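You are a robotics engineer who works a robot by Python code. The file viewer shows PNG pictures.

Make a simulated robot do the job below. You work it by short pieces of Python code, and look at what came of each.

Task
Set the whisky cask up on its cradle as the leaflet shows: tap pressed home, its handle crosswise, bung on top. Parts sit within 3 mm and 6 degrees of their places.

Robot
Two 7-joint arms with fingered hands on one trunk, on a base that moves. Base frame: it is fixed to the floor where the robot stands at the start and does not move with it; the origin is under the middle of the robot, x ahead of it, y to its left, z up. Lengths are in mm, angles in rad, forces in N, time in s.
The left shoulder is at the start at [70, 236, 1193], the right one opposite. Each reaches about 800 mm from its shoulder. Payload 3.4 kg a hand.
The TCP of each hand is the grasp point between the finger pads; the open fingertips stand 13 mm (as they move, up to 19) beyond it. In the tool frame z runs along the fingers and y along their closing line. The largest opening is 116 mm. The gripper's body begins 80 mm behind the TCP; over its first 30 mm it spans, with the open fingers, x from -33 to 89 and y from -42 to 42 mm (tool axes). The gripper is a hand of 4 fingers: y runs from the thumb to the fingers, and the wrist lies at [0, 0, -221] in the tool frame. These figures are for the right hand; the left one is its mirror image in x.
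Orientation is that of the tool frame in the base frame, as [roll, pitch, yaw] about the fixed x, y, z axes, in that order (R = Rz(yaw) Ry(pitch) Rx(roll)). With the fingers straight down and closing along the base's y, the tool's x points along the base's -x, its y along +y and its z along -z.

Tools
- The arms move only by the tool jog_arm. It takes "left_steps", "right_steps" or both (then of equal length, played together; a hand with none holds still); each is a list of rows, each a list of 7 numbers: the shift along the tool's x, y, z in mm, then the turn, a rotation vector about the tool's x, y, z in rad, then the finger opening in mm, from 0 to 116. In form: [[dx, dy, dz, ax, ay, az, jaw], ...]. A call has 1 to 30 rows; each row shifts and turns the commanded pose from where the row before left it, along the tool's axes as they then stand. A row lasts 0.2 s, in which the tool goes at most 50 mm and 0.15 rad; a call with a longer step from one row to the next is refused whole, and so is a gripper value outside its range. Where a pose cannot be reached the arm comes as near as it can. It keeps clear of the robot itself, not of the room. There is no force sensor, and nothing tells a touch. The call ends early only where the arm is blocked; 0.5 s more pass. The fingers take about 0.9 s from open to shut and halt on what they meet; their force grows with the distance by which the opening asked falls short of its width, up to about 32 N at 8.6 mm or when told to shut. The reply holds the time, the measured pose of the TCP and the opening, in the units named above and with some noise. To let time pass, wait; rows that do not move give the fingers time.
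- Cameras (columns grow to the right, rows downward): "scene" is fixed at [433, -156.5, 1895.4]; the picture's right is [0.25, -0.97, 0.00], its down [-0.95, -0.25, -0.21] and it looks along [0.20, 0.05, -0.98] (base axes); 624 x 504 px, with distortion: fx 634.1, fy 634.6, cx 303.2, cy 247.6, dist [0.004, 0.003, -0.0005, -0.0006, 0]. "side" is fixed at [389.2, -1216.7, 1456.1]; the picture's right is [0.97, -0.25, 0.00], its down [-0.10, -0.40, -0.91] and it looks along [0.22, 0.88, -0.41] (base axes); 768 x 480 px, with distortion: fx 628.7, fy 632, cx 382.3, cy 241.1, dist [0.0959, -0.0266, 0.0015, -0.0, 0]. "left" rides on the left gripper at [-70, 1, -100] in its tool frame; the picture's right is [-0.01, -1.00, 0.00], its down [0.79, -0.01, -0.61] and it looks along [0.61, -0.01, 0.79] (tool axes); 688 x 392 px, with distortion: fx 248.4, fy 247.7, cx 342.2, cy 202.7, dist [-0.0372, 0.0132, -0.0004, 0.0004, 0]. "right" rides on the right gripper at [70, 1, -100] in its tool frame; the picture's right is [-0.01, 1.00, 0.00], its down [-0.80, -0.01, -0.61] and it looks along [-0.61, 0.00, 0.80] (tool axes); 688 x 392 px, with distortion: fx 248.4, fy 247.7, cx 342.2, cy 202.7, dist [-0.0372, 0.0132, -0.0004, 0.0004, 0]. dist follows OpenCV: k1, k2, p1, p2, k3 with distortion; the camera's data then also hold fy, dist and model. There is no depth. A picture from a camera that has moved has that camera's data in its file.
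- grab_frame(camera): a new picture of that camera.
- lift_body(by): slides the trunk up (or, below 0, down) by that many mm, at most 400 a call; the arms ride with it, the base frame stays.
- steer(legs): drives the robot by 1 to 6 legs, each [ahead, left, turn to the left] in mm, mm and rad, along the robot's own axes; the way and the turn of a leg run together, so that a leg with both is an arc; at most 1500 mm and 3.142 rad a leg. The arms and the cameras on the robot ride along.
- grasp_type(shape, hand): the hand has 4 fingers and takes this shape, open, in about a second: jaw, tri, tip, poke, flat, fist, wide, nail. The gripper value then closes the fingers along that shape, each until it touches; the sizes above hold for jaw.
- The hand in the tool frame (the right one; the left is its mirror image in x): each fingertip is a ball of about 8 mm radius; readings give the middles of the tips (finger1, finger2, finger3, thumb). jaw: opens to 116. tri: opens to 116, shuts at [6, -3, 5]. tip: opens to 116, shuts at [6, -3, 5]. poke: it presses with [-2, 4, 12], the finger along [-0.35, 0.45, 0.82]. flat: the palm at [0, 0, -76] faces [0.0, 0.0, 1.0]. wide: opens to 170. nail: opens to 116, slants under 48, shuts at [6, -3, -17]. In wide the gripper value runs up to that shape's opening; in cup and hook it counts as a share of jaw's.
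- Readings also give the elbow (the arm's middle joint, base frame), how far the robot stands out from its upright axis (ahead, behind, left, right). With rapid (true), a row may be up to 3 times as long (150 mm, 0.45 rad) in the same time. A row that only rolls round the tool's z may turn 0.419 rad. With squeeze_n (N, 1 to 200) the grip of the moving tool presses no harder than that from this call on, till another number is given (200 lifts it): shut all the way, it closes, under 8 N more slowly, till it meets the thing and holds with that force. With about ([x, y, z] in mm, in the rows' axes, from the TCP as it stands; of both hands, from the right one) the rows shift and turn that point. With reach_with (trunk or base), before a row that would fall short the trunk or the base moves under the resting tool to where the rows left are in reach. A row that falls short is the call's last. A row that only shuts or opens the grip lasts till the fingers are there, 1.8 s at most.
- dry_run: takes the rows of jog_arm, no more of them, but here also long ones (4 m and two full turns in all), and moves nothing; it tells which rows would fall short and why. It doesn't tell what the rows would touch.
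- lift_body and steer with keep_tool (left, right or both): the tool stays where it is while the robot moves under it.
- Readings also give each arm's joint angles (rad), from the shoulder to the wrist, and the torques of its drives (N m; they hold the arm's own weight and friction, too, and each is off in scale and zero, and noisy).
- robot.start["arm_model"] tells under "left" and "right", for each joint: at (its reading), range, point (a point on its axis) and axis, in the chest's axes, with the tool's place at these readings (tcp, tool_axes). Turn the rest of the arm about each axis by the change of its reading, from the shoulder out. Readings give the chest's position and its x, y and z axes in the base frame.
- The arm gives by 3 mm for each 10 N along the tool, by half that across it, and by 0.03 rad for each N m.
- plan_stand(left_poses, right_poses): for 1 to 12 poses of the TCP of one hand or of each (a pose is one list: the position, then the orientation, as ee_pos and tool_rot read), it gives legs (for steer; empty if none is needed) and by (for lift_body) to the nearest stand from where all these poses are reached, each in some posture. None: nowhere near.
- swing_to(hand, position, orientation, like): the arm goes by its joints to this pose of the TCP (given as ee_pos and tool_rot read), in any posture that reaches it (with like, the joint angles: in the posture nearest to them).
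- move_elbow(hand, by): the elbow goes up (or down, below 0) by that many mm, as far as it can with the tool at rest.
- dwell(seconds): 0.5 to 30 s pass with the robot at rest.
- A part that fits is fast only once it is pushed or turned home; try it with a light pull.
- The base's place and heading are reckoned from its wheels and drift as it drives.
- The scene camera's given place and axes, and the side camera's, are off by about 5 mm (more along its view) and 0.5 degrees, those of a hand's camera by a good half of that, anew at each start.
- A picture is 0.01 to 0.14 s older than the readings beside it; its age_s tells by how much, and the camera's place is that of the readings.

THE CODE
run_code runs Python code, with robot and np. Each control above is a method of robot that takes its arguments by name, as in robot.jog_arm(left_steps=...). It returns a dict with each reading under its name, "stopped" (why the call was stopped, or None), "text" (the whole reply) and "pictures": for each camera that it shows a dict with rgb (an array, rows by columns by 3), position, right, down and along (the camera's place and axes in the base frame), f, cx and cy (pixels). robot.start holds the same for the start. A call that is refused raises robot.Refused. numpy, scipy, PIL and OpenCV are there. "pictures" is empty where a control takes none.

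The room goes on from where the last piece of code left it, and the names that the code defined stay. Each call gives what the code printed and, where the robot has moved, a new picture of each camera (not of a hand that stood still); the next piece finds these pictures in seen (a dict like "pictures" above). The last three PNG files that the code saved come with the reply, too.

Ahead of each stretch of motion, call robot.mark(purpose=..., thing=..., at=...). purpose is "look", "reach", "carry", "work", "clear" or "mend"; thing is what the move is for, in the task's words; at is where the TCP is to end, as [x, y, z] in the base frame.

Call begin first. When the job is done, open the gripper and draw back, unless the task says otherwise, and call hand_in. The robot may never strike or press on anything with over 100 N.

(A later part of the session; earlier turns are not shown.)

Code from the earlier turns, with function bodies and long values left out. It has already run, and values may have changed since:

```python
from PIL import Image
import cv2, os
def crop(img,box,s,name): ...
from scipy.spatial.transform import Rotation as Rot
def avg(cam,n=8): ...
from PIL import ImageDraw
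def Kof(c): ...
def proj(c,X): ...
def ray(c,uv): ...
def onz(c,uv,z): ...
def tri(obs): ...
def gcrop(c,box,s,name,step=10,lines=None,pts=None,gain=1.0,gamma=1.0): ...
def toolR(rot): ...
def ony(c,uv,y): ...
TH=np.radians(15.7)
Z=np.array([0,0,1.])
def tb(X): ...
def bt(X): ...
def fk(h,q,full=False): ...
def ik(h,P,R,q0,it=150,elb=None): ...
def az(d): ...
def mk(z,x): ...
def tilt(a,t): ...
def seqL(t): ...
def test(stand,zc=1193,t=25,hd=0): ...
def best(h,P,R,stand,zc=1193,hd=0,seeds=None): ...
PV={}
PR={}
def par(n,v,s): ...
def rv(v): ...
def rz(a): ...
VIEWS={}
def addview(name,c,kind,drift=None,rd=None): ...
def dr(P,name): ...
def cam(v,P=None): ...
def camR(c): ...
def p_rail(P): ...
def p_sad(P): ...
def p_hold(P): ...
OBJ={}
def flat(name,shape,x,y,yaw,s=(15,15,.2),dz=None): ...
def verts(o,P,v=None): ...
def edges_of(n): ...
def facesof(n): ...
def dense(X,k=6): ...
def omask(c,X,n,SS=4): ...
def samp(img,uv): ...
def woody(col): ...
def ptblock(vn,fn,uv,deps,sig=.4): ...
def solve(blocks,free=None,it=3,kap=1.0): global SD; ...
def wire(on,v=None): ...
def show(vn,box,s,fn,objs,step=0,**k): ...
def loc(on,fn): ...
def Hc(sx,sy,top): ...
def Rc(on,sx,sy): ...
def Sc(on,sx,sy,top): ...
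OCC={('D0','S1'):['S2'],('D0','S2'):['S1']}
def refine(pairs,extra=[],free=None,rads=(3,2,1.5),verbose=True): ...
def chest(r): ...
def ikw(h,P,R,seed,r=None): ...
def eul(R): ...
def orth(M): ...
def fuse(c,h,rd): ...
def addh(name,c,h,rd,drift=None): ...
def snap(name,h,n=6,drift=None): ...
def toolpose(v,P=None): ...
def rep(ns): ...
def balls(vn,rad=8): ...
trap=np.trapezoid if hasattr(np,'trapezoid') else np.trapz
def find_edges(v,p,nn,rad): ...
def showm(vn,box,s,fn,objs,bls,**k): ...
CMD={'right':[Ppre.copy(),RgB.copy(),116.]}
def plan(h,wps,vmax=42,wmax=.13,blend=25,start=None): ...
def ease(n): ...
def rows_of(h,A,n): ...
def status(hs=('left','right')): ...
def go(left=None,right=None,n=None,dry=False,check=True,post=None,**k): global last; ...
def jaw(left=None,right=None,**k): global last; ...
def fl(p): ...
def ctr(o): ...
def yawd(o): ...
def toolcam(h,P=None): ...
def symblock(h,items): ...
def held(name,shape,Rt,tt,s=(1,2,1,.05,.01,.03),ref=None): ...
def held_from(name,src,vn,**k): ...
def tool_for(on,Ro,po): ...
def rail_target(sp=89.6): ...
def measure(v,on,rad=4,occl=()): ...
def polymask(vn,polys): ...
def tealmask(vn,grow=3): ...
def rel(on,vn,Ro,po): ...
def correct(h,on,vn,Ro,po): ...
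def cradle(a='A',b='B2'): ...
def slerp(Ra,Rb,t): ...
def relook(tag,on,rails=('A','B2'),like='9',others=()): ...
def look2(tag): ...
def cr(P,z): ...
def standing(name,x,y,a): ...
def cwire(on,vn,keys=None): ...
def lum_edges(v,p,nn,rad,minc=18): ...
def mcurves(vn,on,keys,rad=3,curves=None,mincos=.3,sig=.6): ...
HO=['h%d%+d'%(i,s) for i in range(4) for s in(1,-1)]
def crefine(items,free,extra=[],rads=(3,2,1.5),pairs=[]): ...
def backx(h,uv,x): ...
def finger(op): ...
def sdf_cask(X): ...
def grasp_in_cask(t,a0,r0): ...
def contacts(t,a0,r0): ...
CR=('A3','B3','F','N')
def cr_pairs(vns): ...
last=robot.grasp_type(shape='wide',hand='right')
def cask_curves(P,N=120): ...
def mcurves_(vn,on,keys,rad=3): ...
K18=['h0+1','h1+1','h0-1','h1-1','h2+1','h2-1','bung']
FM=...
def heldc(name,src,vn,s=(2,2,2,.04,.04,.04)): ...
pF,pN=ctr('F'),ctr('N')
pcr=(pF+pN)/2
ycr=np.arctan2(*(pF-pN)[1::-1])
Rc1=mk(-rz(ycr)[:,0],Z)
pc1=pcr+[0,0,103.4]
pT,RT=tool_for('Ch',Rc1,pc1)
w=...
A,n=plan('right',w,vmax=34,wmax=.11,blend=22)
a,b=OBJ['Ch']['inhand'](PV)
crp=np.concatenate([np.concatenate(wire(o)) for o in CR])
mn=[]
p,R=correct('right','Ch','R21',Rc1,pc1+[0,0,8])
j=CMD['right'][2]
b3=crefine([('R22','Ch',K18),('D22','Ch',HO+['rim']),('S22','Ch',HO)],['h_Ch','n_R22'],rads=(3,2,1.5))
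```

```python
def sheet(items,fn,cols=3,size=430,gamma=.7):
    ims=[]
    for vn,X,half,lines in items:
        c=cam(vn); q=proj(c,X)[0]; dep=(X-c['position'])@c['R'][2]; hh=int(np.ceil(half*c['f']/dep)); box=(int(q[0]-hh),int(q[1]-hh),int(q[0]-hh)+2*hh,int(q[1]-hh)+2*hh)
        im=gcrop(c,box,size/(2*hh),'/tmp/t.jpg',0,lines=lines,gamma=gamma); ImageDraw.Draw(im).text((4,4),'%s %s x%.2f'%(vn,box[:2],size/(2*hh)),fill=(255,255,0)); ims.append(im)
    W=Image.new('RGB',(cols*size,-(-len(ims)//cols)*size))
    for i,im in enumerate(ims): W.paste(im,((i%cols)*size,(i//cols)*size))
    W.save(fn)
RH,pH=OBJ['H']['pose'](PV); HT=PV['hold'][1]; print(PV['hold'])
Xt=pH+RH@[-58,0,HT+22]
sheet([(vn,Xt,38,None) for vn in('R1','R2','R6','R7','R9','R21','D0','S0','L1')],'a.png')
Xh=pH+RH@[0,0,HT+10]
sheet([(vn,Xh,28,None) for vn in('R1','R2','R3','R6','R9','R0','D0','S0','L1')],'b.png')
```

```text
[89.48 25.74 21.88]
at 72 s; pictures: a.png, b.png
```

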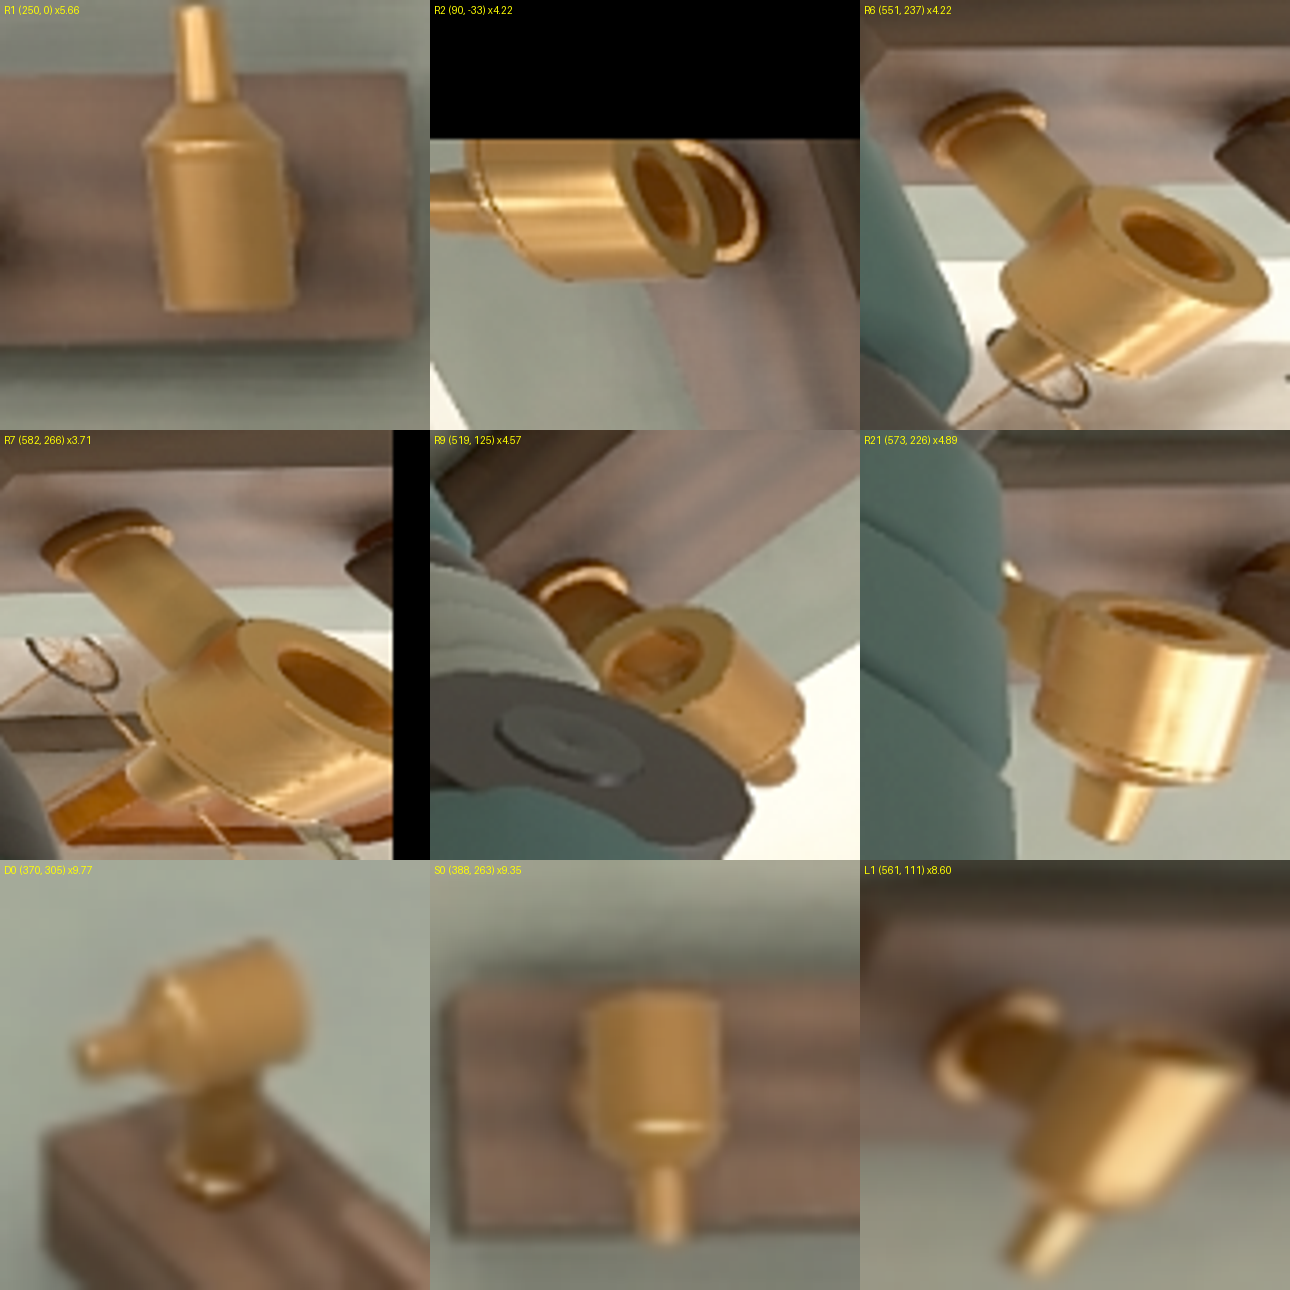

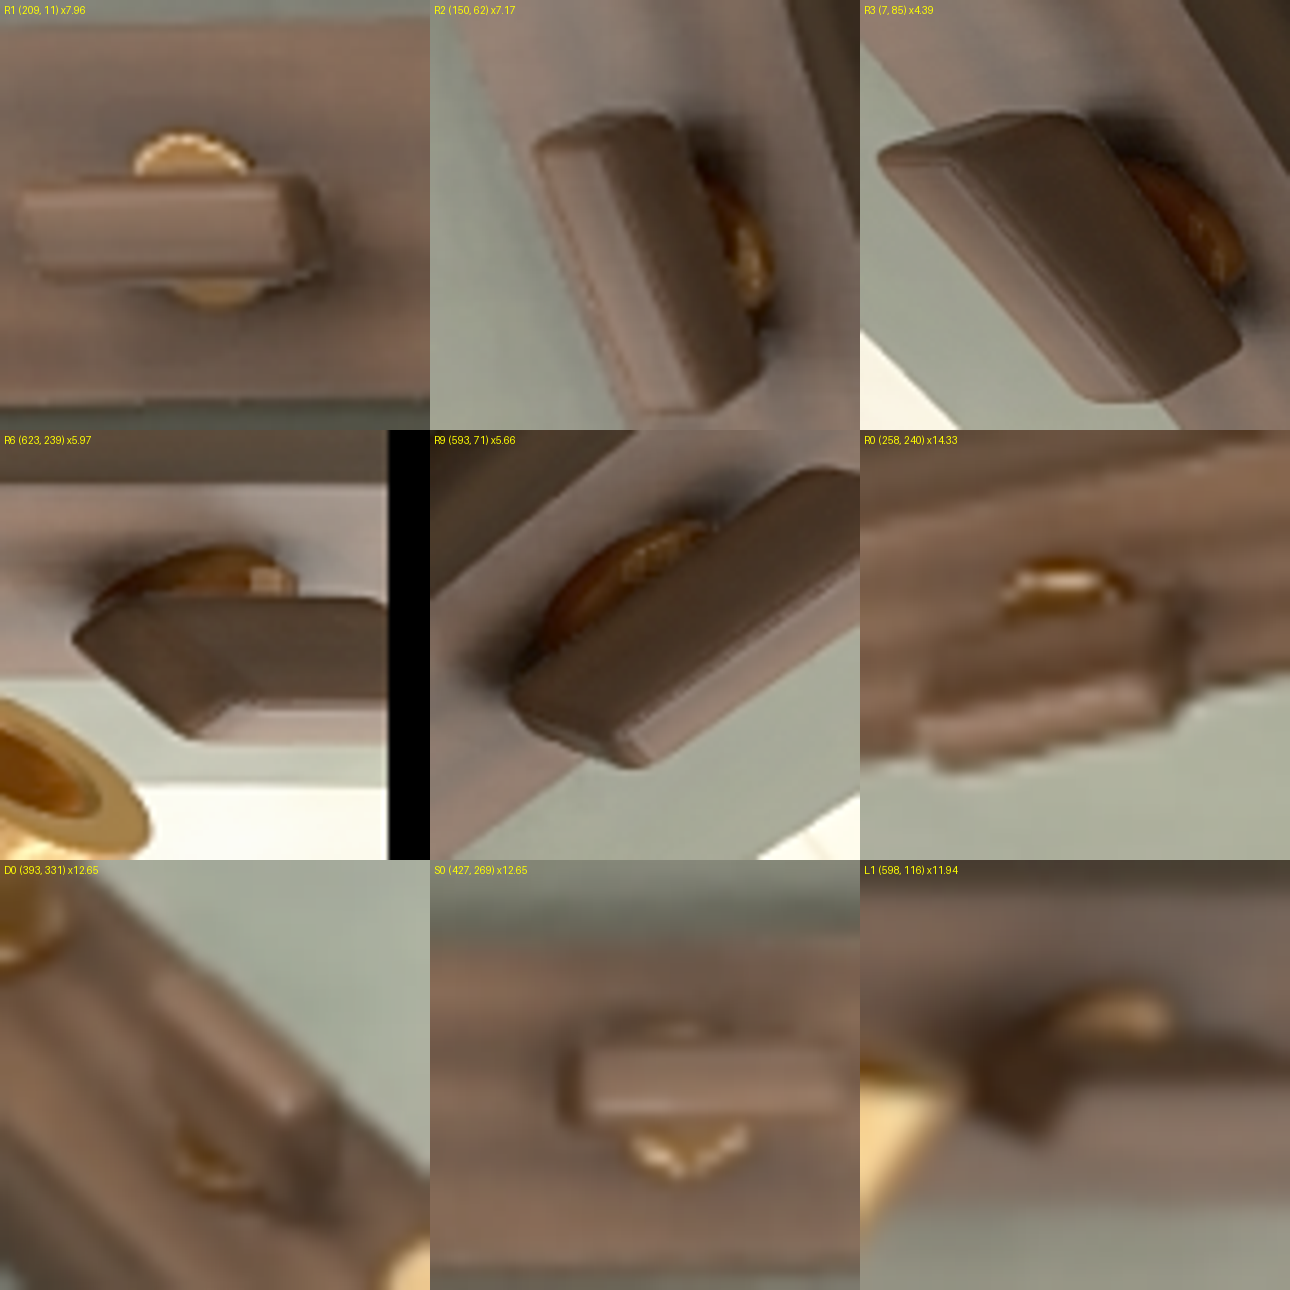

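```python
EXv,EYv,EZv=np.eye(3)
par('tapd',[35,11,14,-10,-16,-30,4.5,3.5,7,10,3,6],[3,1.5,2,2,2,2,1,1,1,1,1,1]) # hb,rb,top,cyl end,cone end,tip,r spout0,r spout1,neck,collar r,collar h,socket r
par('spig',[5.6,18,4.6,21],[1,5,1,5])
def m_tap(P,full=False):
    hb,rb,xt,xc,xk,xs,r0,r1,rn,rc,hc,rs=P['tapd']
    L=[('rev',np.array([0,0,hb]),EXv,[(xt,rb),(xc,rb),(xk,r0),(xs,r1)]),('rev',np.zeros(3),EZv,[(0,rc),(hc*.8,rc),(hc,rn),(hb,rn)]),('hole',np.array([0,0,hb]),EXv,[(xt,rs)])]
    if full: a,b,c,d=P['spig']; L.append(('rev',np.zeros(3),EZv,[(0,a),(-b,a),(-d,c)]))
    return L
par('hdld',[17,5,4,20,1.8,9,3],[2,1,2,2,.7,1.5,1]); par('stem',[5.3,12,4.5,14],[1,4,1,4])
def m_hdl(P,full=False):
    a,t,z1,z2,r,rc,hc=P['hdld']; L=[('box',np.array([0,0,(z1+z2)/2]),np.array([a-r,t-r,(z2-z1)/2-r]),r),('rev',np.zeros(3),EZv,[(0,rc),(hc,rc)])]
    if full: a,b,c,d=P['stem']; L.append(('rev',np.zeros(3),EZv,[(0,a),(-b,a),(-d,c)]))
    return L
par('bungd',[14,14,12,16],[2,2,2,2]); par('bstem',[9,12,8,14],[1,4,1,4])
def m_bung(P,full=False):
    r,h,r2,h2=P['bungd']; L=[('rev',np.zeros(3),EZv,[(0,r),(h,r),(h2,r2)])]
    if full: a,b,c,d=P['bstem']; L.append(('rev',np.zeros(3),EZv,[(0,a),(-b,a),(-d,c)]))
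    return L
def basis(d): 
    a=np.cross(d,EYv if abs(d[1])<.9 else EXv); a/=np.linalg.norm(a); return a,np.cross(d,a)
BS=np.array([[i,j,k] for i in(-1,1) for j in(-1,1) for k in(-1,1)],float); BE=[(a,b) for a in range(8) for b in range(a) if np.abs(BS[a]-BS[b]).sum()==2]
def prim_pts(pr,idx):
    if pr[0]=='box':
        a,b,t=idx.T; Vv=pr[1]+BS*pr[2]; return Vv[a.astype(int)]*(1-t[:,None])+Vv[b.astype(int)]*t[:,None],np.full(len(t),pr[3])
    pf=np.array(pr[3],float); s=np.interp(idx[:,0],range(len(pf)),pf[:,0]); r=np.interp(idx[:,0],range(len(pf)),pf[:,1]); a,b=basis(pr[2])
    return pr[1]+s[:,None]*pr[2]+r[:,None]*(np.cos(idx[:,1:2])*a+np.sin(idx[:,1:2])*b),np.zeros(len(s))
def sil(vn,on,dens=1.5):
    v=VIEWS[vn]; o=OBJ[on]; c=cam(v); R,t=o['pose'](PV,v); L=o['model'](PV); H,W=v['rgb'].shape[:2]; SS=4; m=np.zeros((H*SS,W*SS),np.uint8); cl=R.T@(c['position']-t); cand=[]
    sc=c['f']/((t-c['position'])@c['R'][2]); pj=lambda X:proj(c,X@R.T+t)
    def fill(q): cv2.fillConvexPoly(m,cv2.convexHull(np.round(((q+.5)*SS-.5)*16).astype(np.int32)),1,shift=4)
    ph=np.linspace(0,2*np.pi,48,endpoint=False)
    for k,pr in enumerate(L):
        if pr[0]=='box':
            Vv=pr[1]+BS*pr[2]; sp=np.array([[np.cos(a)*np.cos(e),np.sin(a)*np.cos(e),np.sin(e)] for a in ph[::2] for e in np.linspace(-1.5,1.5,13)])
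            fill(pj((Vv[:,None]+sp[None]*pr[3]).reshape(-1,3)))
            for a,b in BE:
                n=max(1,int(np.linalg.norm(Vv[a]-Vv[b])*sc/dens)); i=np.c_[np.full(n,a),np.full(n,b),(np.arange(n)+.5)/n]; cand+=[(k,i,i+[0,0,.01],1),(k,i,i+[0,0,.01],-1)]
            continue
        pf=pr[3]; a,b=basis(pr[2])
        for i,(s,r) in enumerate(pf):
            n=int(np.clip(2*np.pi*r*sc/dens,8,70)); ii=np.c_[np.full(n,i),np.linspace(0,2*np.pi,n,endpoint=False)]; cand.append((k,ii,ii+[0,.01],0))
            if i+1<len(pf):
                fill(pj(prim_pts(pr,np.r_[np.c_[np.full(48,i),ph],np.c_[np.full(48,i+1),ph]])[0]))
                s2,r2=pf[i+1]
                if abs(s2-s)<1: continue
                w=cl-pr[1]-s*pr[2]; A_=np.hypot(w@a,w@b); cs=(r+(r2-r)/(s2-s)*(w@pr[2]))/A_
                if abs(cs)<1:
                    n=max(1,int(abs(s2-s)*sc/dens))
                    for sg in(1,-1):
                        ii=np.c_[i+(np.arange(n)+.5)/n,np.full(n,np.arctan2(w@b,w@a)+sg*np.arccos(cs))]; cand.append((k,ii,ii+[.01,0],0))
    def mv(p): return m[np.clip(np.round((p[:,1]+.5)*4-.5).astype(int),0,H*4-1),np.clip(np.round((p[:,0]+.5)*4-.5).astype(int),0,W*4-1)]>0
    out=[]
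    for k,i1,i2,sg in cand:
        X,ro=prim_pts(L[k],i1); p=pj(X); d=pj(prim_pts(L[k],i2)[0])-p; d/=np.linalg.norm(d,axis=1)[:,None]+1e-12; nn=np.c_[d[:,1],-d[:,0]]; off=np.zeros(len(p))
        if L[k][0]=='box':
            nn*=sg; Jm=np.stack([(pj(X+e*.1)-p)/.1 for e in np.eye(3)],-1); off=np.linalg.norm(np.einsum('ni,nij->nj',nn,Jm),axis=1); p=p+nn*(ro*off)[:,None]
        elif L[k][0]=='hole': nn*=np.sign(((p-p.mean(0))*nn).sum(1))[:,None]
        else: nn[mv(p+nn*.45)]*=-1
        if L[k][0]=='hole': w=cl-X; ok=(w@L[k][2])/np.linalg.norm(w,axis=1)>.3
        else: ok=~mv(p+nn*.45)&mv(p-nn*.45)&~mv(p+nn*1.5)&~mv(p+nn*2.5)&mv(p-nn*2)
        ok&=(p[:,0]>4)&(p[:,0]<W-5)&(p[:,1]>4)&(p[:,1]<H-5)
        if 'mask' in v: ok&=~v['mask'][np.clip(p[:,1].round().astype(int),0,H-1),np.clip(p[:,0].round().astype(int),0,W-1)]
        if ok.any(): out.append((k,i1[ok],p[ok],nn[ok],off[ok]))
    return out
def col_edges(v,p,nn,rad,minc=14):
    s=np.arange(-rad-3,rad+3.01,.25); f=samp(v['f32'],p[:,None]+nn[:,None]*s[None,:,None]); J=np.arange(12,len(s)-12)
    F=np.stack([f.mean(-1)*.6,(f[...,0]-f[...,2])*1.0,(f[...,0]-f[...,1])*1.0],-1)
    g=np.linalg.norm(F[:,J-3]-F[:,J+3],axis=-1)*np.exp(-(s[J]/(1.3*rad))**2); j=J[np.argmax(g,1)]; keep=[];off=[];wt=[]
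    for i,jj in enumerate(j):
        a,b=F[i,jj-6],F[i,jj+6]; dv=a-b; n=np.linalg.norm(dv)
        if n<minc: continue
        keep.append(i); off.append(s[jj-6]+trap(np.clip((F[i,jj-6:jj+7]-b)@dv/n**2,-.2,1.2),dx=.25)); wt.append(min(1,n/45))
    return np.array(keep,int),np.array(off),np.array(wt)
def mpart(vn,on,rad=3):
    v=VIEWS[vn]; o=OBJ[on]; S=[]
    for k,idx,p,nn,off in sil(vn,on):
        kp,e,w=col_edges(v,p,nn,rad,o.get('minc',14))
        if len(kp): S.append((k,idx[kp],p[kp]+nn[kp]*e[:,None],nn[kp],off[kp],w))
    if not S: return None
    G=[(k,*[np.concatenate([s[j] for s in S if s[0]==k]) for j in range(1,6)]) for k in sorted({s[0] for s in S})]
    tg,NN,OF,wt=[np.concatenate([g[j] for g in G]) for j in(2,3,4,5)]
    def res(P):
        L=o['model'](P); R,t=o['pose'](P,v); Q=[prim_pts(L[g[0]],g[1]) for g in G]; X=np.concatenate([q[0] for q in Q]); ro=np.concatenate([q[1] for q in Q])
        return ((proj(cam(v,P),X@R.T+t)-tg)*NN).sum(1)+ro*OF
    deps=list(dict.fromkeys(v['deps']+o['deps']+['n_'+v[w] for w in('with_left','with_right') if w in v and 'inhand' in o]))
    return dict(res=res,deps=deps,sig=.6/wt,tg=tg,name=(vn,on),wt=wt)
def prefine(items,free,rads=(4,3,2,1.5),casks=[],pairs=[],extra=[]):
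    for rad in rads:
        bl=[b for b in (mpart(vn,on,rad) for vn,on in items) if b]+[b for b in (mcurves(vn,on,keys,rad) for vn,on,keys in casks) if b]+[b for b in (measure(VIEWS[v],o,min(rad,3),OCC.get((v,o),())) for v,o in pairs) if b]
        solve(bl+extra,free,it=2,kap=max(1,rad/1.5))
    print(' '.join('%s/%s:%d,%.2f'%(*b['name'],len(b['tg']),np.median(np.abs(b['res'](PV)))) for b in bl)); return bl
def inholder(name,model,dims,x,yaw):
    par('p_'+name,[x,0,yaw,0,0],[4,1,.1,.015,.015])
    def pose(P,v=None):
        R,t=OBJ['H']['pose'](P); k=P['p_'+name]; return R@rv([k[3],k[4],0])@rz(k[2]),t+R@[k[0],k[1],P['hold'][1]]
    OBJ[name]=dict(model=model,pose=pose,deps=['p_'+name,dims,'p_H','hold','z0'])
inholder('T',m_tap,'tapd',-56,np.pi/2); inholder('K',m_hdl,'hdld',4,0); inholder('G',m_bung,'bungd',66,0); OBJ['K']['minc']=9
def psheet(on,vns,fn,bls=(),half=36,zc=20,cols=3,size=430,gamma=.7,ctrp=None):
    ims=[]
    for vn in vns:
        R,t=OBJ[on]['pose'](PV,VIEWS[vn]); X=t+R@(ctrp if ctrp is not None else [0,0,zc]); c=cam(vn); q=proj(c,X)[0]; dep=(X-c['position'])@c['R'][2]; hh=int(np.ceil(half*c['f']/dep)); box=(int(q[0]-hh),int(q[1]-hh),int(q[0]-hh)+2*hh,int(q[1]-hh)+2*hh); s=size/(2*hh)
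        im=gcrop(c,box,s,'/tmp/t.jpg',0,gamma=gamma); d=ImageDraw.Draw(im); d.text((4,4),'%s %s x%.2f'%(vn,box[:2],s),fill=(255,255,0))
        def dot(u,v,col,r=1): x,y=(u-box[0]+.5)*s,(v-box[1]+.5)*s; d.ellipse([x-r,y-r,x+r,y+r],fill=col)
        for b in bls:
            if b['name']==(vn,on):
                for u,v in b['tg']: dot(u,v,(0,255,255))
        for k,i,p,nn,off in sil(vn,on):
            for u,v in p: dot(u,v,(255,0,255))
        ims.append(im)
    W=Image.new('RGB',(cols*size,-(-len(ims)//cols)*size))
    for i,im in enumerate(ims): W.paste(im,((i%cols)*size,(i//cols)*size))
    W.save(fn)
print([ (RH.T@(tri([(cam('S0'),a),(cam('D0'),b)])[0]-pH)) for a,b in(((483.3,285.6),(431.3,365.1)),((412.5,303.3),(378.5,324.8)),((448.7,286),(411.5,344.7)))])
psheet('T',['R1','R2','R6','R7','R9','R21','D0','S0','L1'],'a.png')
```

```text
[array([64.49, -0.64, 41.3 ]), array([-60.14, -29.83,  60.34]), array([ 4.67, -0.86, 46.5 ])]
at 72 s; pictures: a.png
```

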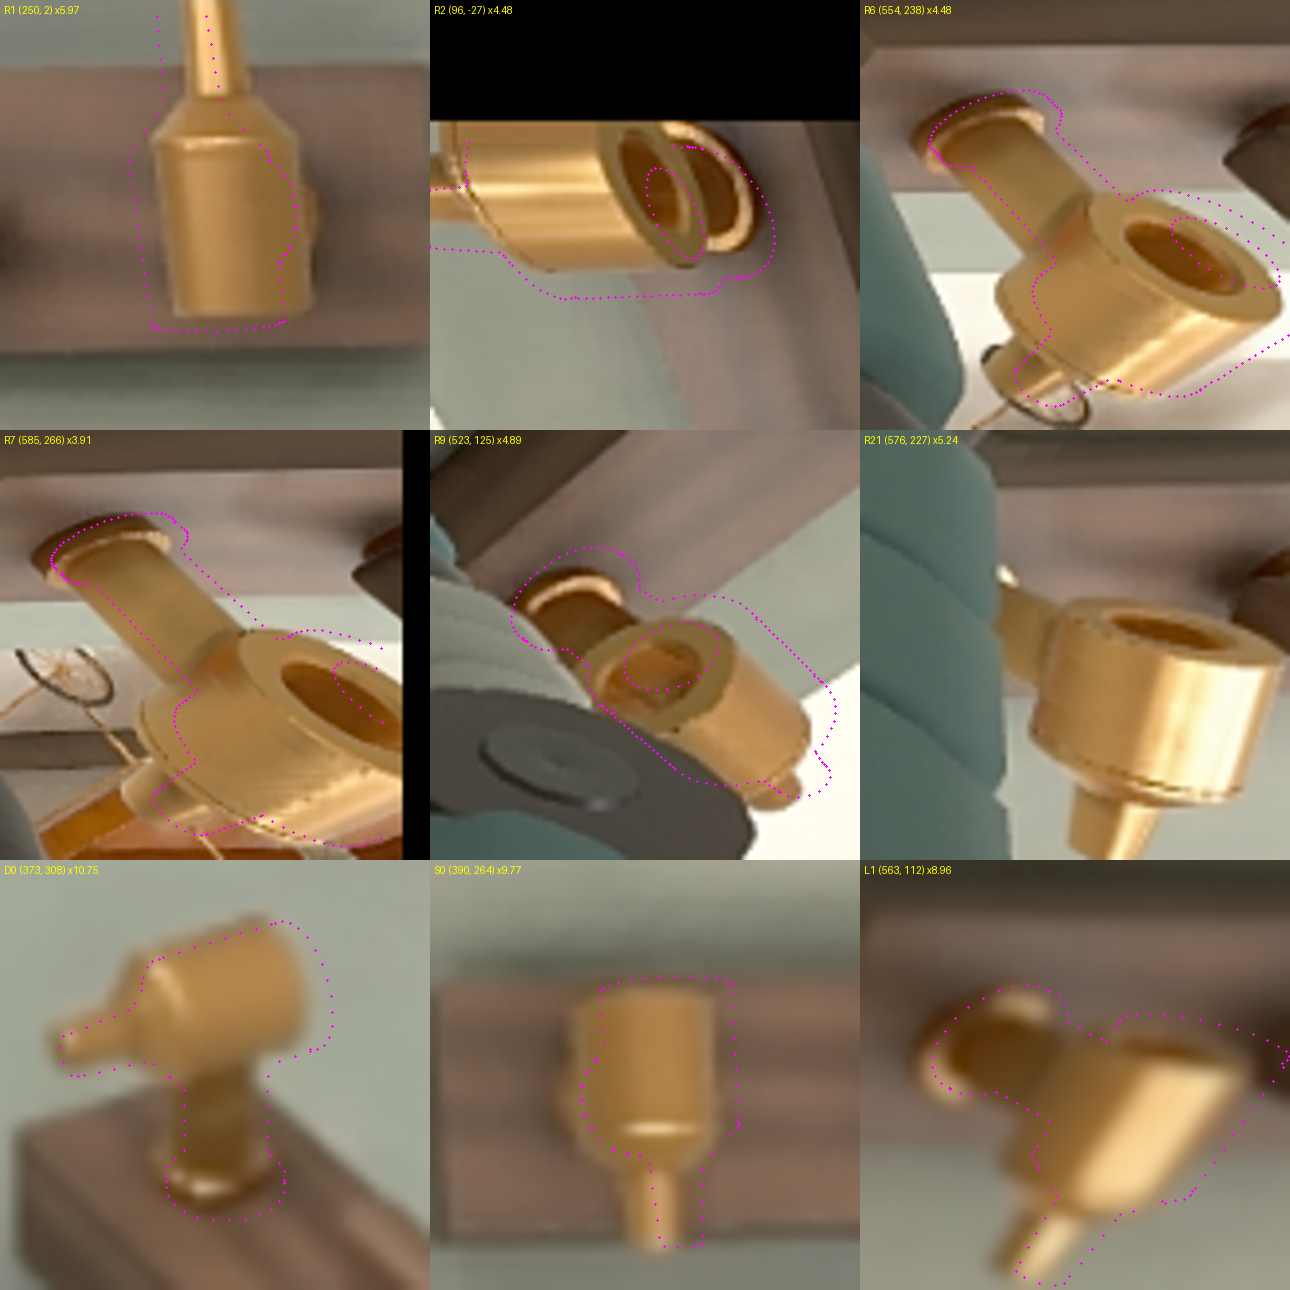

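```python
PV['p_T'][:2]=[-60,-.5]; PR['p_T'][0][0]=-60; PV['tapd'][2]=12; PV['p_K'][:2]=[3,-.5]; PV['p_G'][:2]=[64.5,-.5]
polymask('R9',[[(480,130),(520,140),(560,178),(592,200),(596,230),(480,230)]])
TV=['R1','R2','R6','R7','R9','D0','S0','L1']
b4=prefine([(v,'T') for v in TV],['p_T','tapd']); rep(['p_T','tapd'])
psheet('T',TV,'a.png',b4)
KV=['R1','R2','R3','R6','R9','R0','D0','S0','L1']
b4=prefine([(v,'K') for v in KV],['p_K','hdld']); rep(['p_K','hdld'])
psheet('K',KV,'b.png',b4,half=28,zc=10)
GV=['R1','R3','R4','R0','D0','S0']
b4=prefine([(v,'G') for v in GV],['p_G','bungd']); rep(['p_G','bungd'])
psheet('G',GV,'c.png',b4,half=26,zc=8)
```

```text
R1/T:79,0.28 R2/T:118,0.20 R6/T:208,0.14 R7/T:187,0.29 R9/T:91,0.21 D0/T:80,0.16 S0/T:62,0.26 L1/T:88,0.30
p_T [-60.2751, -0.0188, 1.5783, 0.003, 0.0001] [0.091, 0.079, 0.003, 0.003, 0.003]
tapd [33.9857, 11.3752, 11.6875, -11.8353, -17.4083, -29.9595, 4.7188, 3.8259, 7.3054, 9.6867, 4.7979, 6.1476] [0.043, 0.038, 0.131, 0.146, 0.419, 0.197, 0.144, 0.088, 0.059, 0.053, 0.165, 0.092]
R1/K:76,0.35 R2/K:73,0.30 R3/K:114,0.14 R6/K:65,0.09 R9/K:91,0.17 R0/K:32,0.12 D0/K:38,0.21 S0/K:45,0.77 L1/K:26,0.32
p_K [4.7142, -0.147, -0.0031, 0.0005, 0.0016] [0.091, 0.099, 0.009, 0.009, 0.006]
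hdld [17.6648, 5.458, 4.2571, 21.7453, 1.9135, 9.8169, 3.8022] [0.07, 0.154, 0.18, 0.127, 0.251, 0.083, 0.283]
R1/G:70,0.20 R3/G:90,0.07 R4/G:112,0.17 R0/G:49,0.30 D0/G:58,0.19 S0/G:49,0.31
p_G [64.6194, -0.1975, -0.0017, -0.0058, -0.0052] [0.089, 0.099, 0.1, 0.008, 0.008]
bungd [13.8227, 14.9844, 11.356, 17.5742] [0.042, 0.108, 0.183, 0.153]
at 72 s; pictures: a.png, b.png, c.png
```

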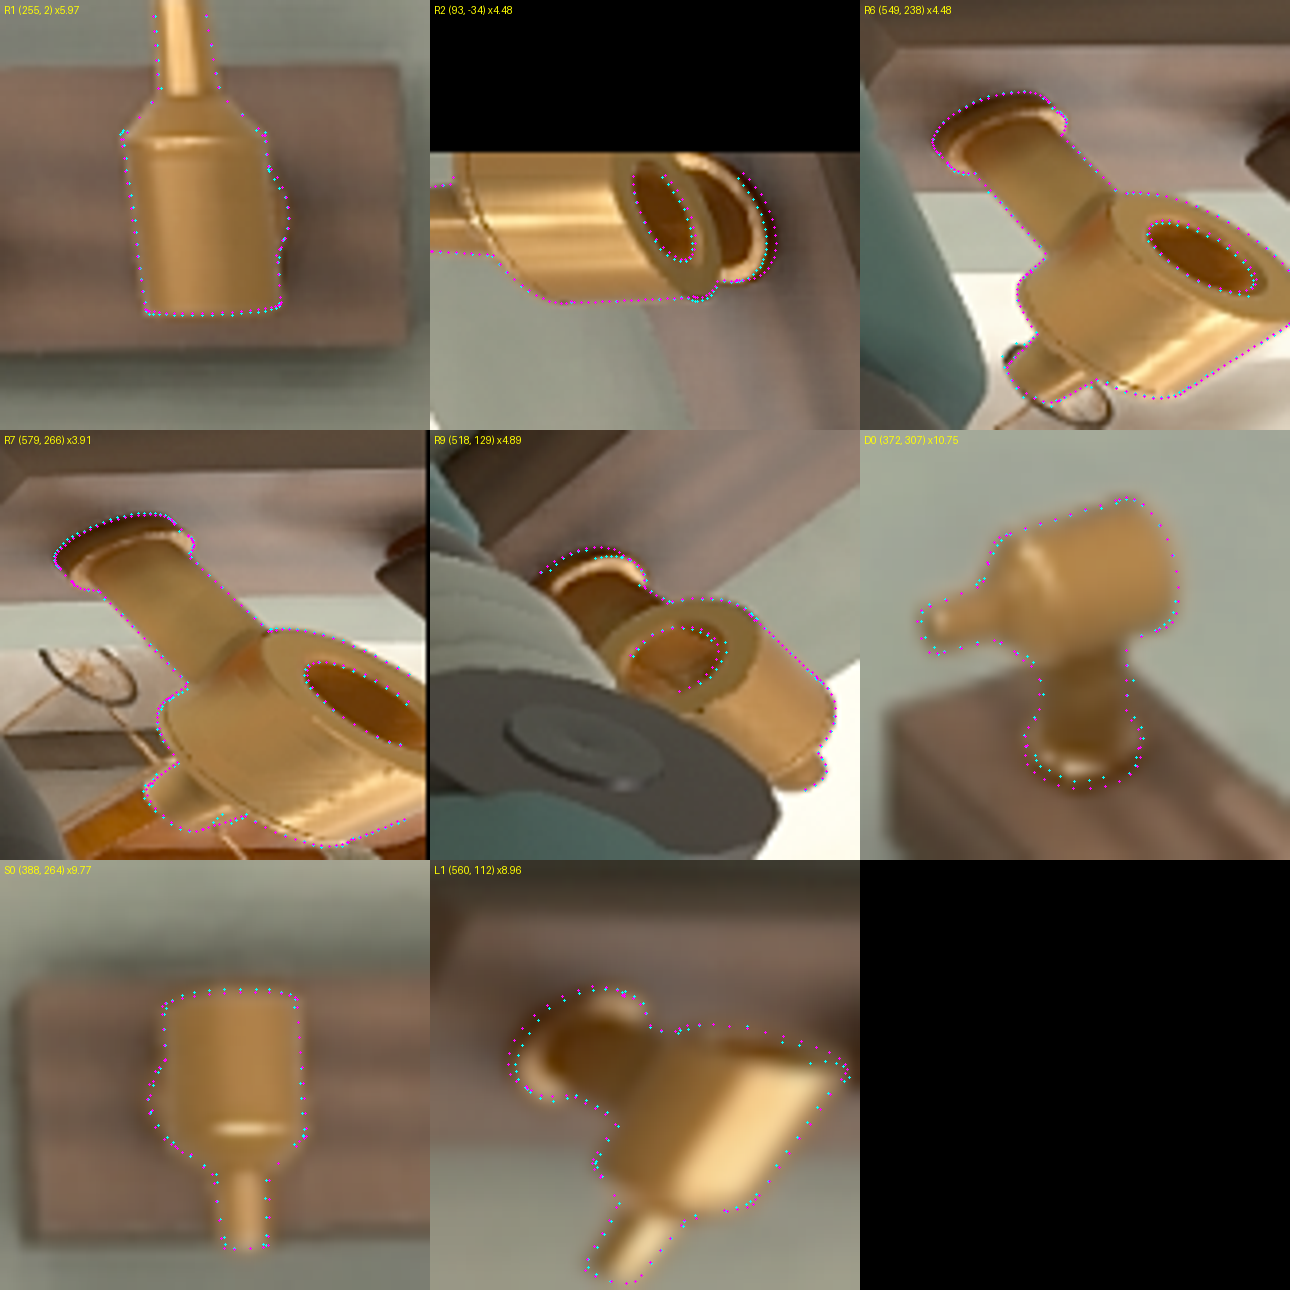

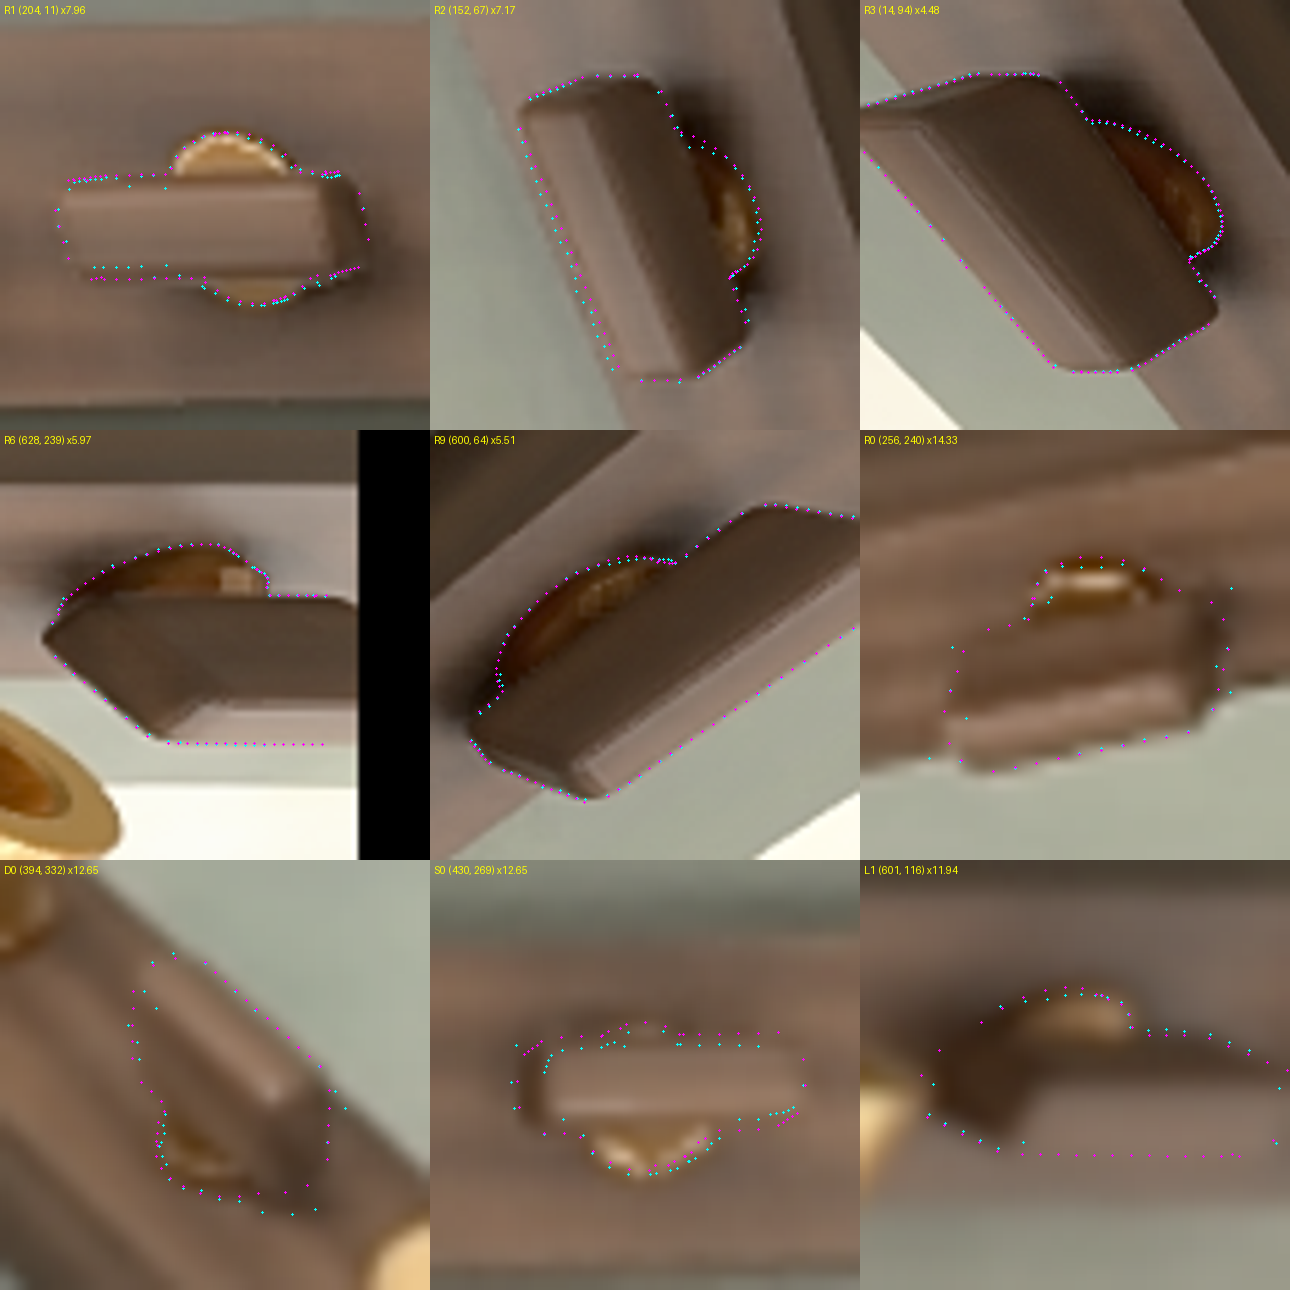

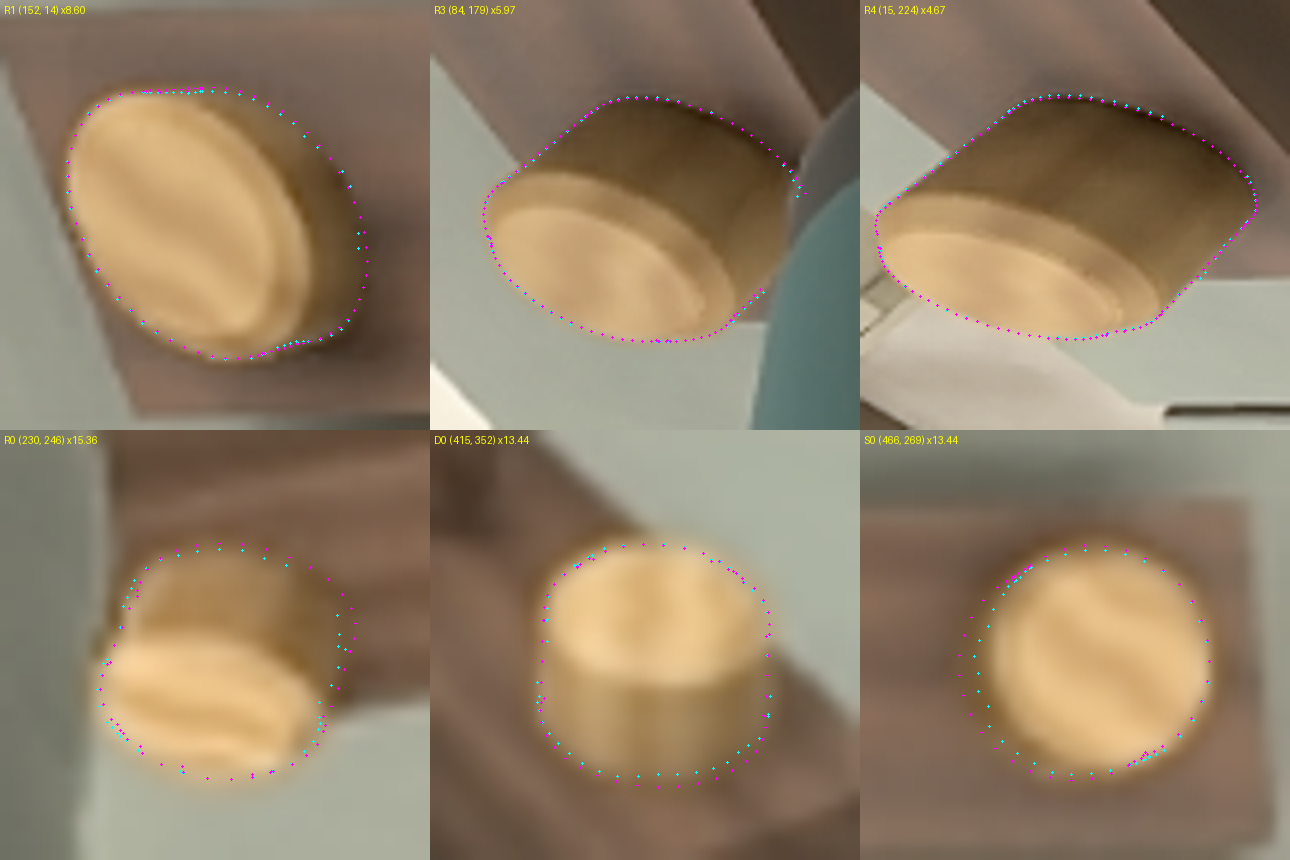

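```python
Rc2,pc2=OBJ['Ch']['pose'](PV,VIEWS['R22'])
def tap_goal(Rc,pc): return Rc.copy(),pc+Rc@[-PV['cask'][5],0,PV['cask'][0]-PV['cask'][4]]
def tap_grasp(phi,psi,pair=-19):
    z=rv(EXv*np.radians(psi))@rv(EYv*np.radians(phi))@np.array([0,0,-1.]); y=rv(EXv*np.radians(psi))@np.array([0,-1.,0]); R=np.array([np.cross(y,z),y,z]).T
    return R,np.array([0,0,34.])-R@[pair,0,5]
RT0,pT0=OBJ['T']['pose'](PV); RT1,pT1=tap_goal(Rc2,pc2)
def boxd(X,lo,hi): return np.linalg.norm(np.maximum(np.maximum(np.array(lo)-X,X-np.array(hi)),0),axis=-1)
def clear(h,q):
    p,r_,ax,pt=fk(h,q,True); X=np.r_[np.linspace(pt[3],pt[5],8),np.linspace(pt[5],p-r_[:,2]*80,5),np.linspace((pt[1]+pt[3])/2,pt[3],3)]
    return min(boxd(X,[-60,-135,-165],[165,135,150]).min(),boxd(X,[-140,-65,-900],[5,65,100]).min())-48,pt
def track(h,q,poses,stand,zc,hd=0):
    c=bt([stand[0],stand[1],zc]); C=rz(TH+np.radians(hd)); out=[]; Pp,Rp=fk(h,q); wm,wc=9,999
    for n,P,R in poses:
        P=C.T@(P-c); R=C.T@R
        for s in(.2,.4,.6,.8,1):
            q,ep,er,mg,pt=ik(h,Pp+(P-Pp)*s,slerp(Rp,R,s),q,22 if s<1 else 40)
        Pp,Rp=P,R; cl,pt=clear(h,q); out.append('%s%s e%.0f m%.2f c%.0f ez%.0f'%(n,q.round(1).tolist(),ep+300*er,mg,cl,pt[3][2]+zc))
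    return out
q0=np.array(last['right_joint angles'])
for phi,psi in((0,0),(15,0),(15,-25),(15,25)):
    Rg,pg=tap_grasp(phi,psi); print('phi,psi',phi,psi,'pick z',tb(RT0@Rg[:,2]),'ins z',tb(RT1@Rg[:,2]))
    poses=[('pick',pT0+RT0@pg,RT0@Rg),('pre',pT1+RT1@(pg+[0,0,45]),RT1@Rg),('in',pT1+RT1@pg,RT1@Rg)]
    for stand,zc in(((230,-190),1393),((110,-100),1193),((110,-100),1293),((60,-100),1193)):
        print('  ',stand,zc,' | '.join(track('right',q0,poses,stand,zc)))
```

```text
phi,psi 0 0 pick z [ 0.  0. -1.] ins z [ 1.   -0.01  0.  ]
   (230, -190) 1393 pick[1.0, 1.0, -1.9, 1.8, -2.2, 0.9, -0.5] e0 m0.62 c157 ez1291 | pre[0.4, -0.4, -2.6, 0.9, -2.9, 2.0, 1.1] e232 m0.00 c-35 ez1161 | in[0.5, -0.4, -2.6, 0.9, -2.9, 2.0, 1.1] e209 m0.00 c-37 ez1169
   (110, -100) 1193 pick[1.5, 1.2, -1.8, 1.8, -1.7, 1.3, -1.0] e0 m0.72 c174 ez1174 | pre[1.6, -0.4, -2.6, 2.1, -2.7, 2.0, 1.5] e215 m0.00 c-21 ez1167 | in[1.6, -0.2, -2.6, 2.1, -2.9, 2.0, 1.3] e139 m0.00 c23 ez1172
   (110, -100) 1293 pick[1.3, 1.1, -1.8, 1.6, -1.7, 1.1, -1.0] e0 m0.75 c165 ez1239 | pre[1.2, -0.2, -2.6, 1.7, -2.9, 2.0, 1.3] e195 m0.00 c15 ez1174 | in[1.2, -0.2, -2.6, 1.7, -2.9, 2.0, 1.3] e159 m0.00 c23 ez1185
   (60, -100) 1193 pick[1.5, 1.0, -1.8, 1.5, -1.6, 1.3, -1.1] e0 m0.72 c162 ez1171 | pre[1.6, -0.2, -2.6, 2.0, -2.9, 2.0, 1.3] e133 m0.00 c27 ez1173 | in[1.6, -0.1, -2.6, 2.0, -2.9, 1.9, 1.3] e117 m0.00 c34 ez1185
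phi,psi 15 0 pick z [-0.26 -0.   -0.97] ins z [ 0.97 -0.01 -0.26]
   (230, -190) 1393 pick[1.0, 0.8, -1.9, 1.5, -1.8, 1.0, -0.8] e0 m0.68 c144 ez1278 | pre[0.7, -0.4, -2.6, 1.3, -2.9, 2.0, 1.2] e124 m0.00 c-27 ez1191 | in[0.8, -0.3, -2.6, 1.3, -2.9, 1.9, 1.1] e116 m0.00 c-14 ez1203
   (110, -100) 1193 pick[1.5, 1.0, -1.8, 1.4, -1.5, 1.5, -1.1] e0 m0.52 c159 ez1169 | pre[1.6, -0.1, -2.6, 2.3, -2.9, 2.0, 1.2] e48 m0.00 c-7 ez1190 | in[1.7, -0.0, -2.6, 2.2, -2.9, 1.8, 1.2] e54 m0.00 c23 ez1212
   (110, -100) 1293 pick[1.2, 0.8, -1.8, 1.2, -1.5, 1.3, -1.2] e0 m0.70 c146 ez1223 | pre[1.4, -0.1, -2.6, 1.9, -2.9, 1.9, 1.3] e119 m0.00 c32 ez1213 | in[1.4, -0.1, -2.6, 1.9, -2.9, 1.8, 1.3] e116 m0.00 c38 ez1228
   (60, -100) 1193 pick[1.5, 0.8, -1.8, 1.1, -1.4, 1.5, -1.3] e0 m0.49 c140 ez1163 | pre[1.7, -0.0, -2.6, 2.2, -2.9, 1.8, 1.2] e54 m0.00 c27 ez1213 | in[1.8, 0.0, -2.6, 2.1, -2.9, 1.7, 1.2] e58 m0.00 c53 ez1225
phi,psi 15 -25 pick z [-0.25 -0.41 -0.88] ins z [ 0.87 -0.41 -0.26]
   (230, -190) 1393 pick[1.1, 0.5, -2.0, 1.4, -1.9, 1.4, -0.4] e0 m0.55 c112 ez1263 | pre[0.5, -0.4, -2.6, 0.9, -2.9, 2.0, 1.1] e30 m0.00 c-38 ez1169 | in[0.6, -0.4, -2.6, 0.9, -2.9, 1.9, 1.1] e12 m0.00 c-38 ez1178
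   (110, -100) 1193 pick[1.6, 0.8, -2.0, 1.5, -1.7, 1.6, -0.8] e0 m0.38 c140 ez1179 | pre[1.6, -0.3, -2.5, 2.0, -2.3, 2.0, 1.4] e0 m0.00 c15 ez1191 | in[1.7, -0.2, -2.5, 2.0, -2.4, 1.9, 1.3] e0 m0.08 c28 ez1195
   (110, -100) 1293 pick[1.3, 0.7, -2.0, 1.2, -1.8, 1.5, -0.8] e0 m0.54 c126 ez1222 | pre[1.2, -0.2, -2.6, 1.7, -2.6, 2.0, 1.3] e8 m0.00 c24 ez1185 | in[1.3, -0.1, -2.5, 1.6, -2.7, 1.9, 1.2] e0 m0.04 c32 ez1190
   (60, -100) 1193 pick[1.5, 0.6, -2.0, 1.2, -1.7, 1.6, -0.9] e0 m0.39 c122 ez1171 | pre[1.6, -0.1, -2.4, 1.9, -2.5, 2.0, 1.2] e0 m0.02 c39 ez1178 | in[1.6, -0.1, -2.5, 1.8, -2.5, 1.8, 1.1] e0 m0.11 c40 ez1191
phi,psi 15 25 pick z [-0.26  0.4  -0.88] ins z [ 0.88  0.4  -0.26]
   (230, -190) 1393 pick[0.9, 0.9, -1.8, 1.4, -1.2, 0.9, -1.5] e0 m0.80 c155 ez1275 | pre[-0.6, 0.2, -0.7, 1.5, -2.4, -0.6, -2.3] e0 m0.42 c28 ez1156 | in[-0.4, 0.3, -0.9, 1.5, -2.1, -0.6, -2.5] e0 m0.50 c65 ez1140
   (110, -100) 1193 pick[1.3, 1.0, -1.7, 1.2, -1.1, 1.5, -1.6] e0 m0.55 c164 ez1153 | pre[0.9, 1.2, -2.1, 2.5, -2.9, 1.6, 0.1] e716 m0.00 c45 ez1109 | in[2.1, -0.4, -2.6, 2.4, -2.9, 1.7, 1.8] e274 m0.00 c-25 ez1291
   (110, -100) 1293 pick[1.1, 0.9, -1.7, 0.9, -1.1, 1.3, -1.7] e0 m0.68 c147 ez1206 | pre[-0.6, 0.3, -0.3, 2.0, -2.5, -0.0, -2.1] e0 m0.32 c89 ez1064 | in[-0.5, 0.3, -0.3, 1.9, -2.3, 0.1, -2.3] e0 m0.53 c83 ez1045
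   (60, -100) 1193 pick[1.3, 0.8, -1.7, 0.8, -1.1, 1.5, -1.7] e0 m0.46 c142 ez1143 | pre[-0.5, 0.3, -0.3, 2.3, -2.9, 0.4, -1.7] e16 m0.00 c61 ez949 | in[-0.4, 0.1, -0.2, 2.1, -2.7, 0.5, -2.1] e0 m0.20 c59 ez930
at 72 s; pictures: none, as the robot has not moved
```

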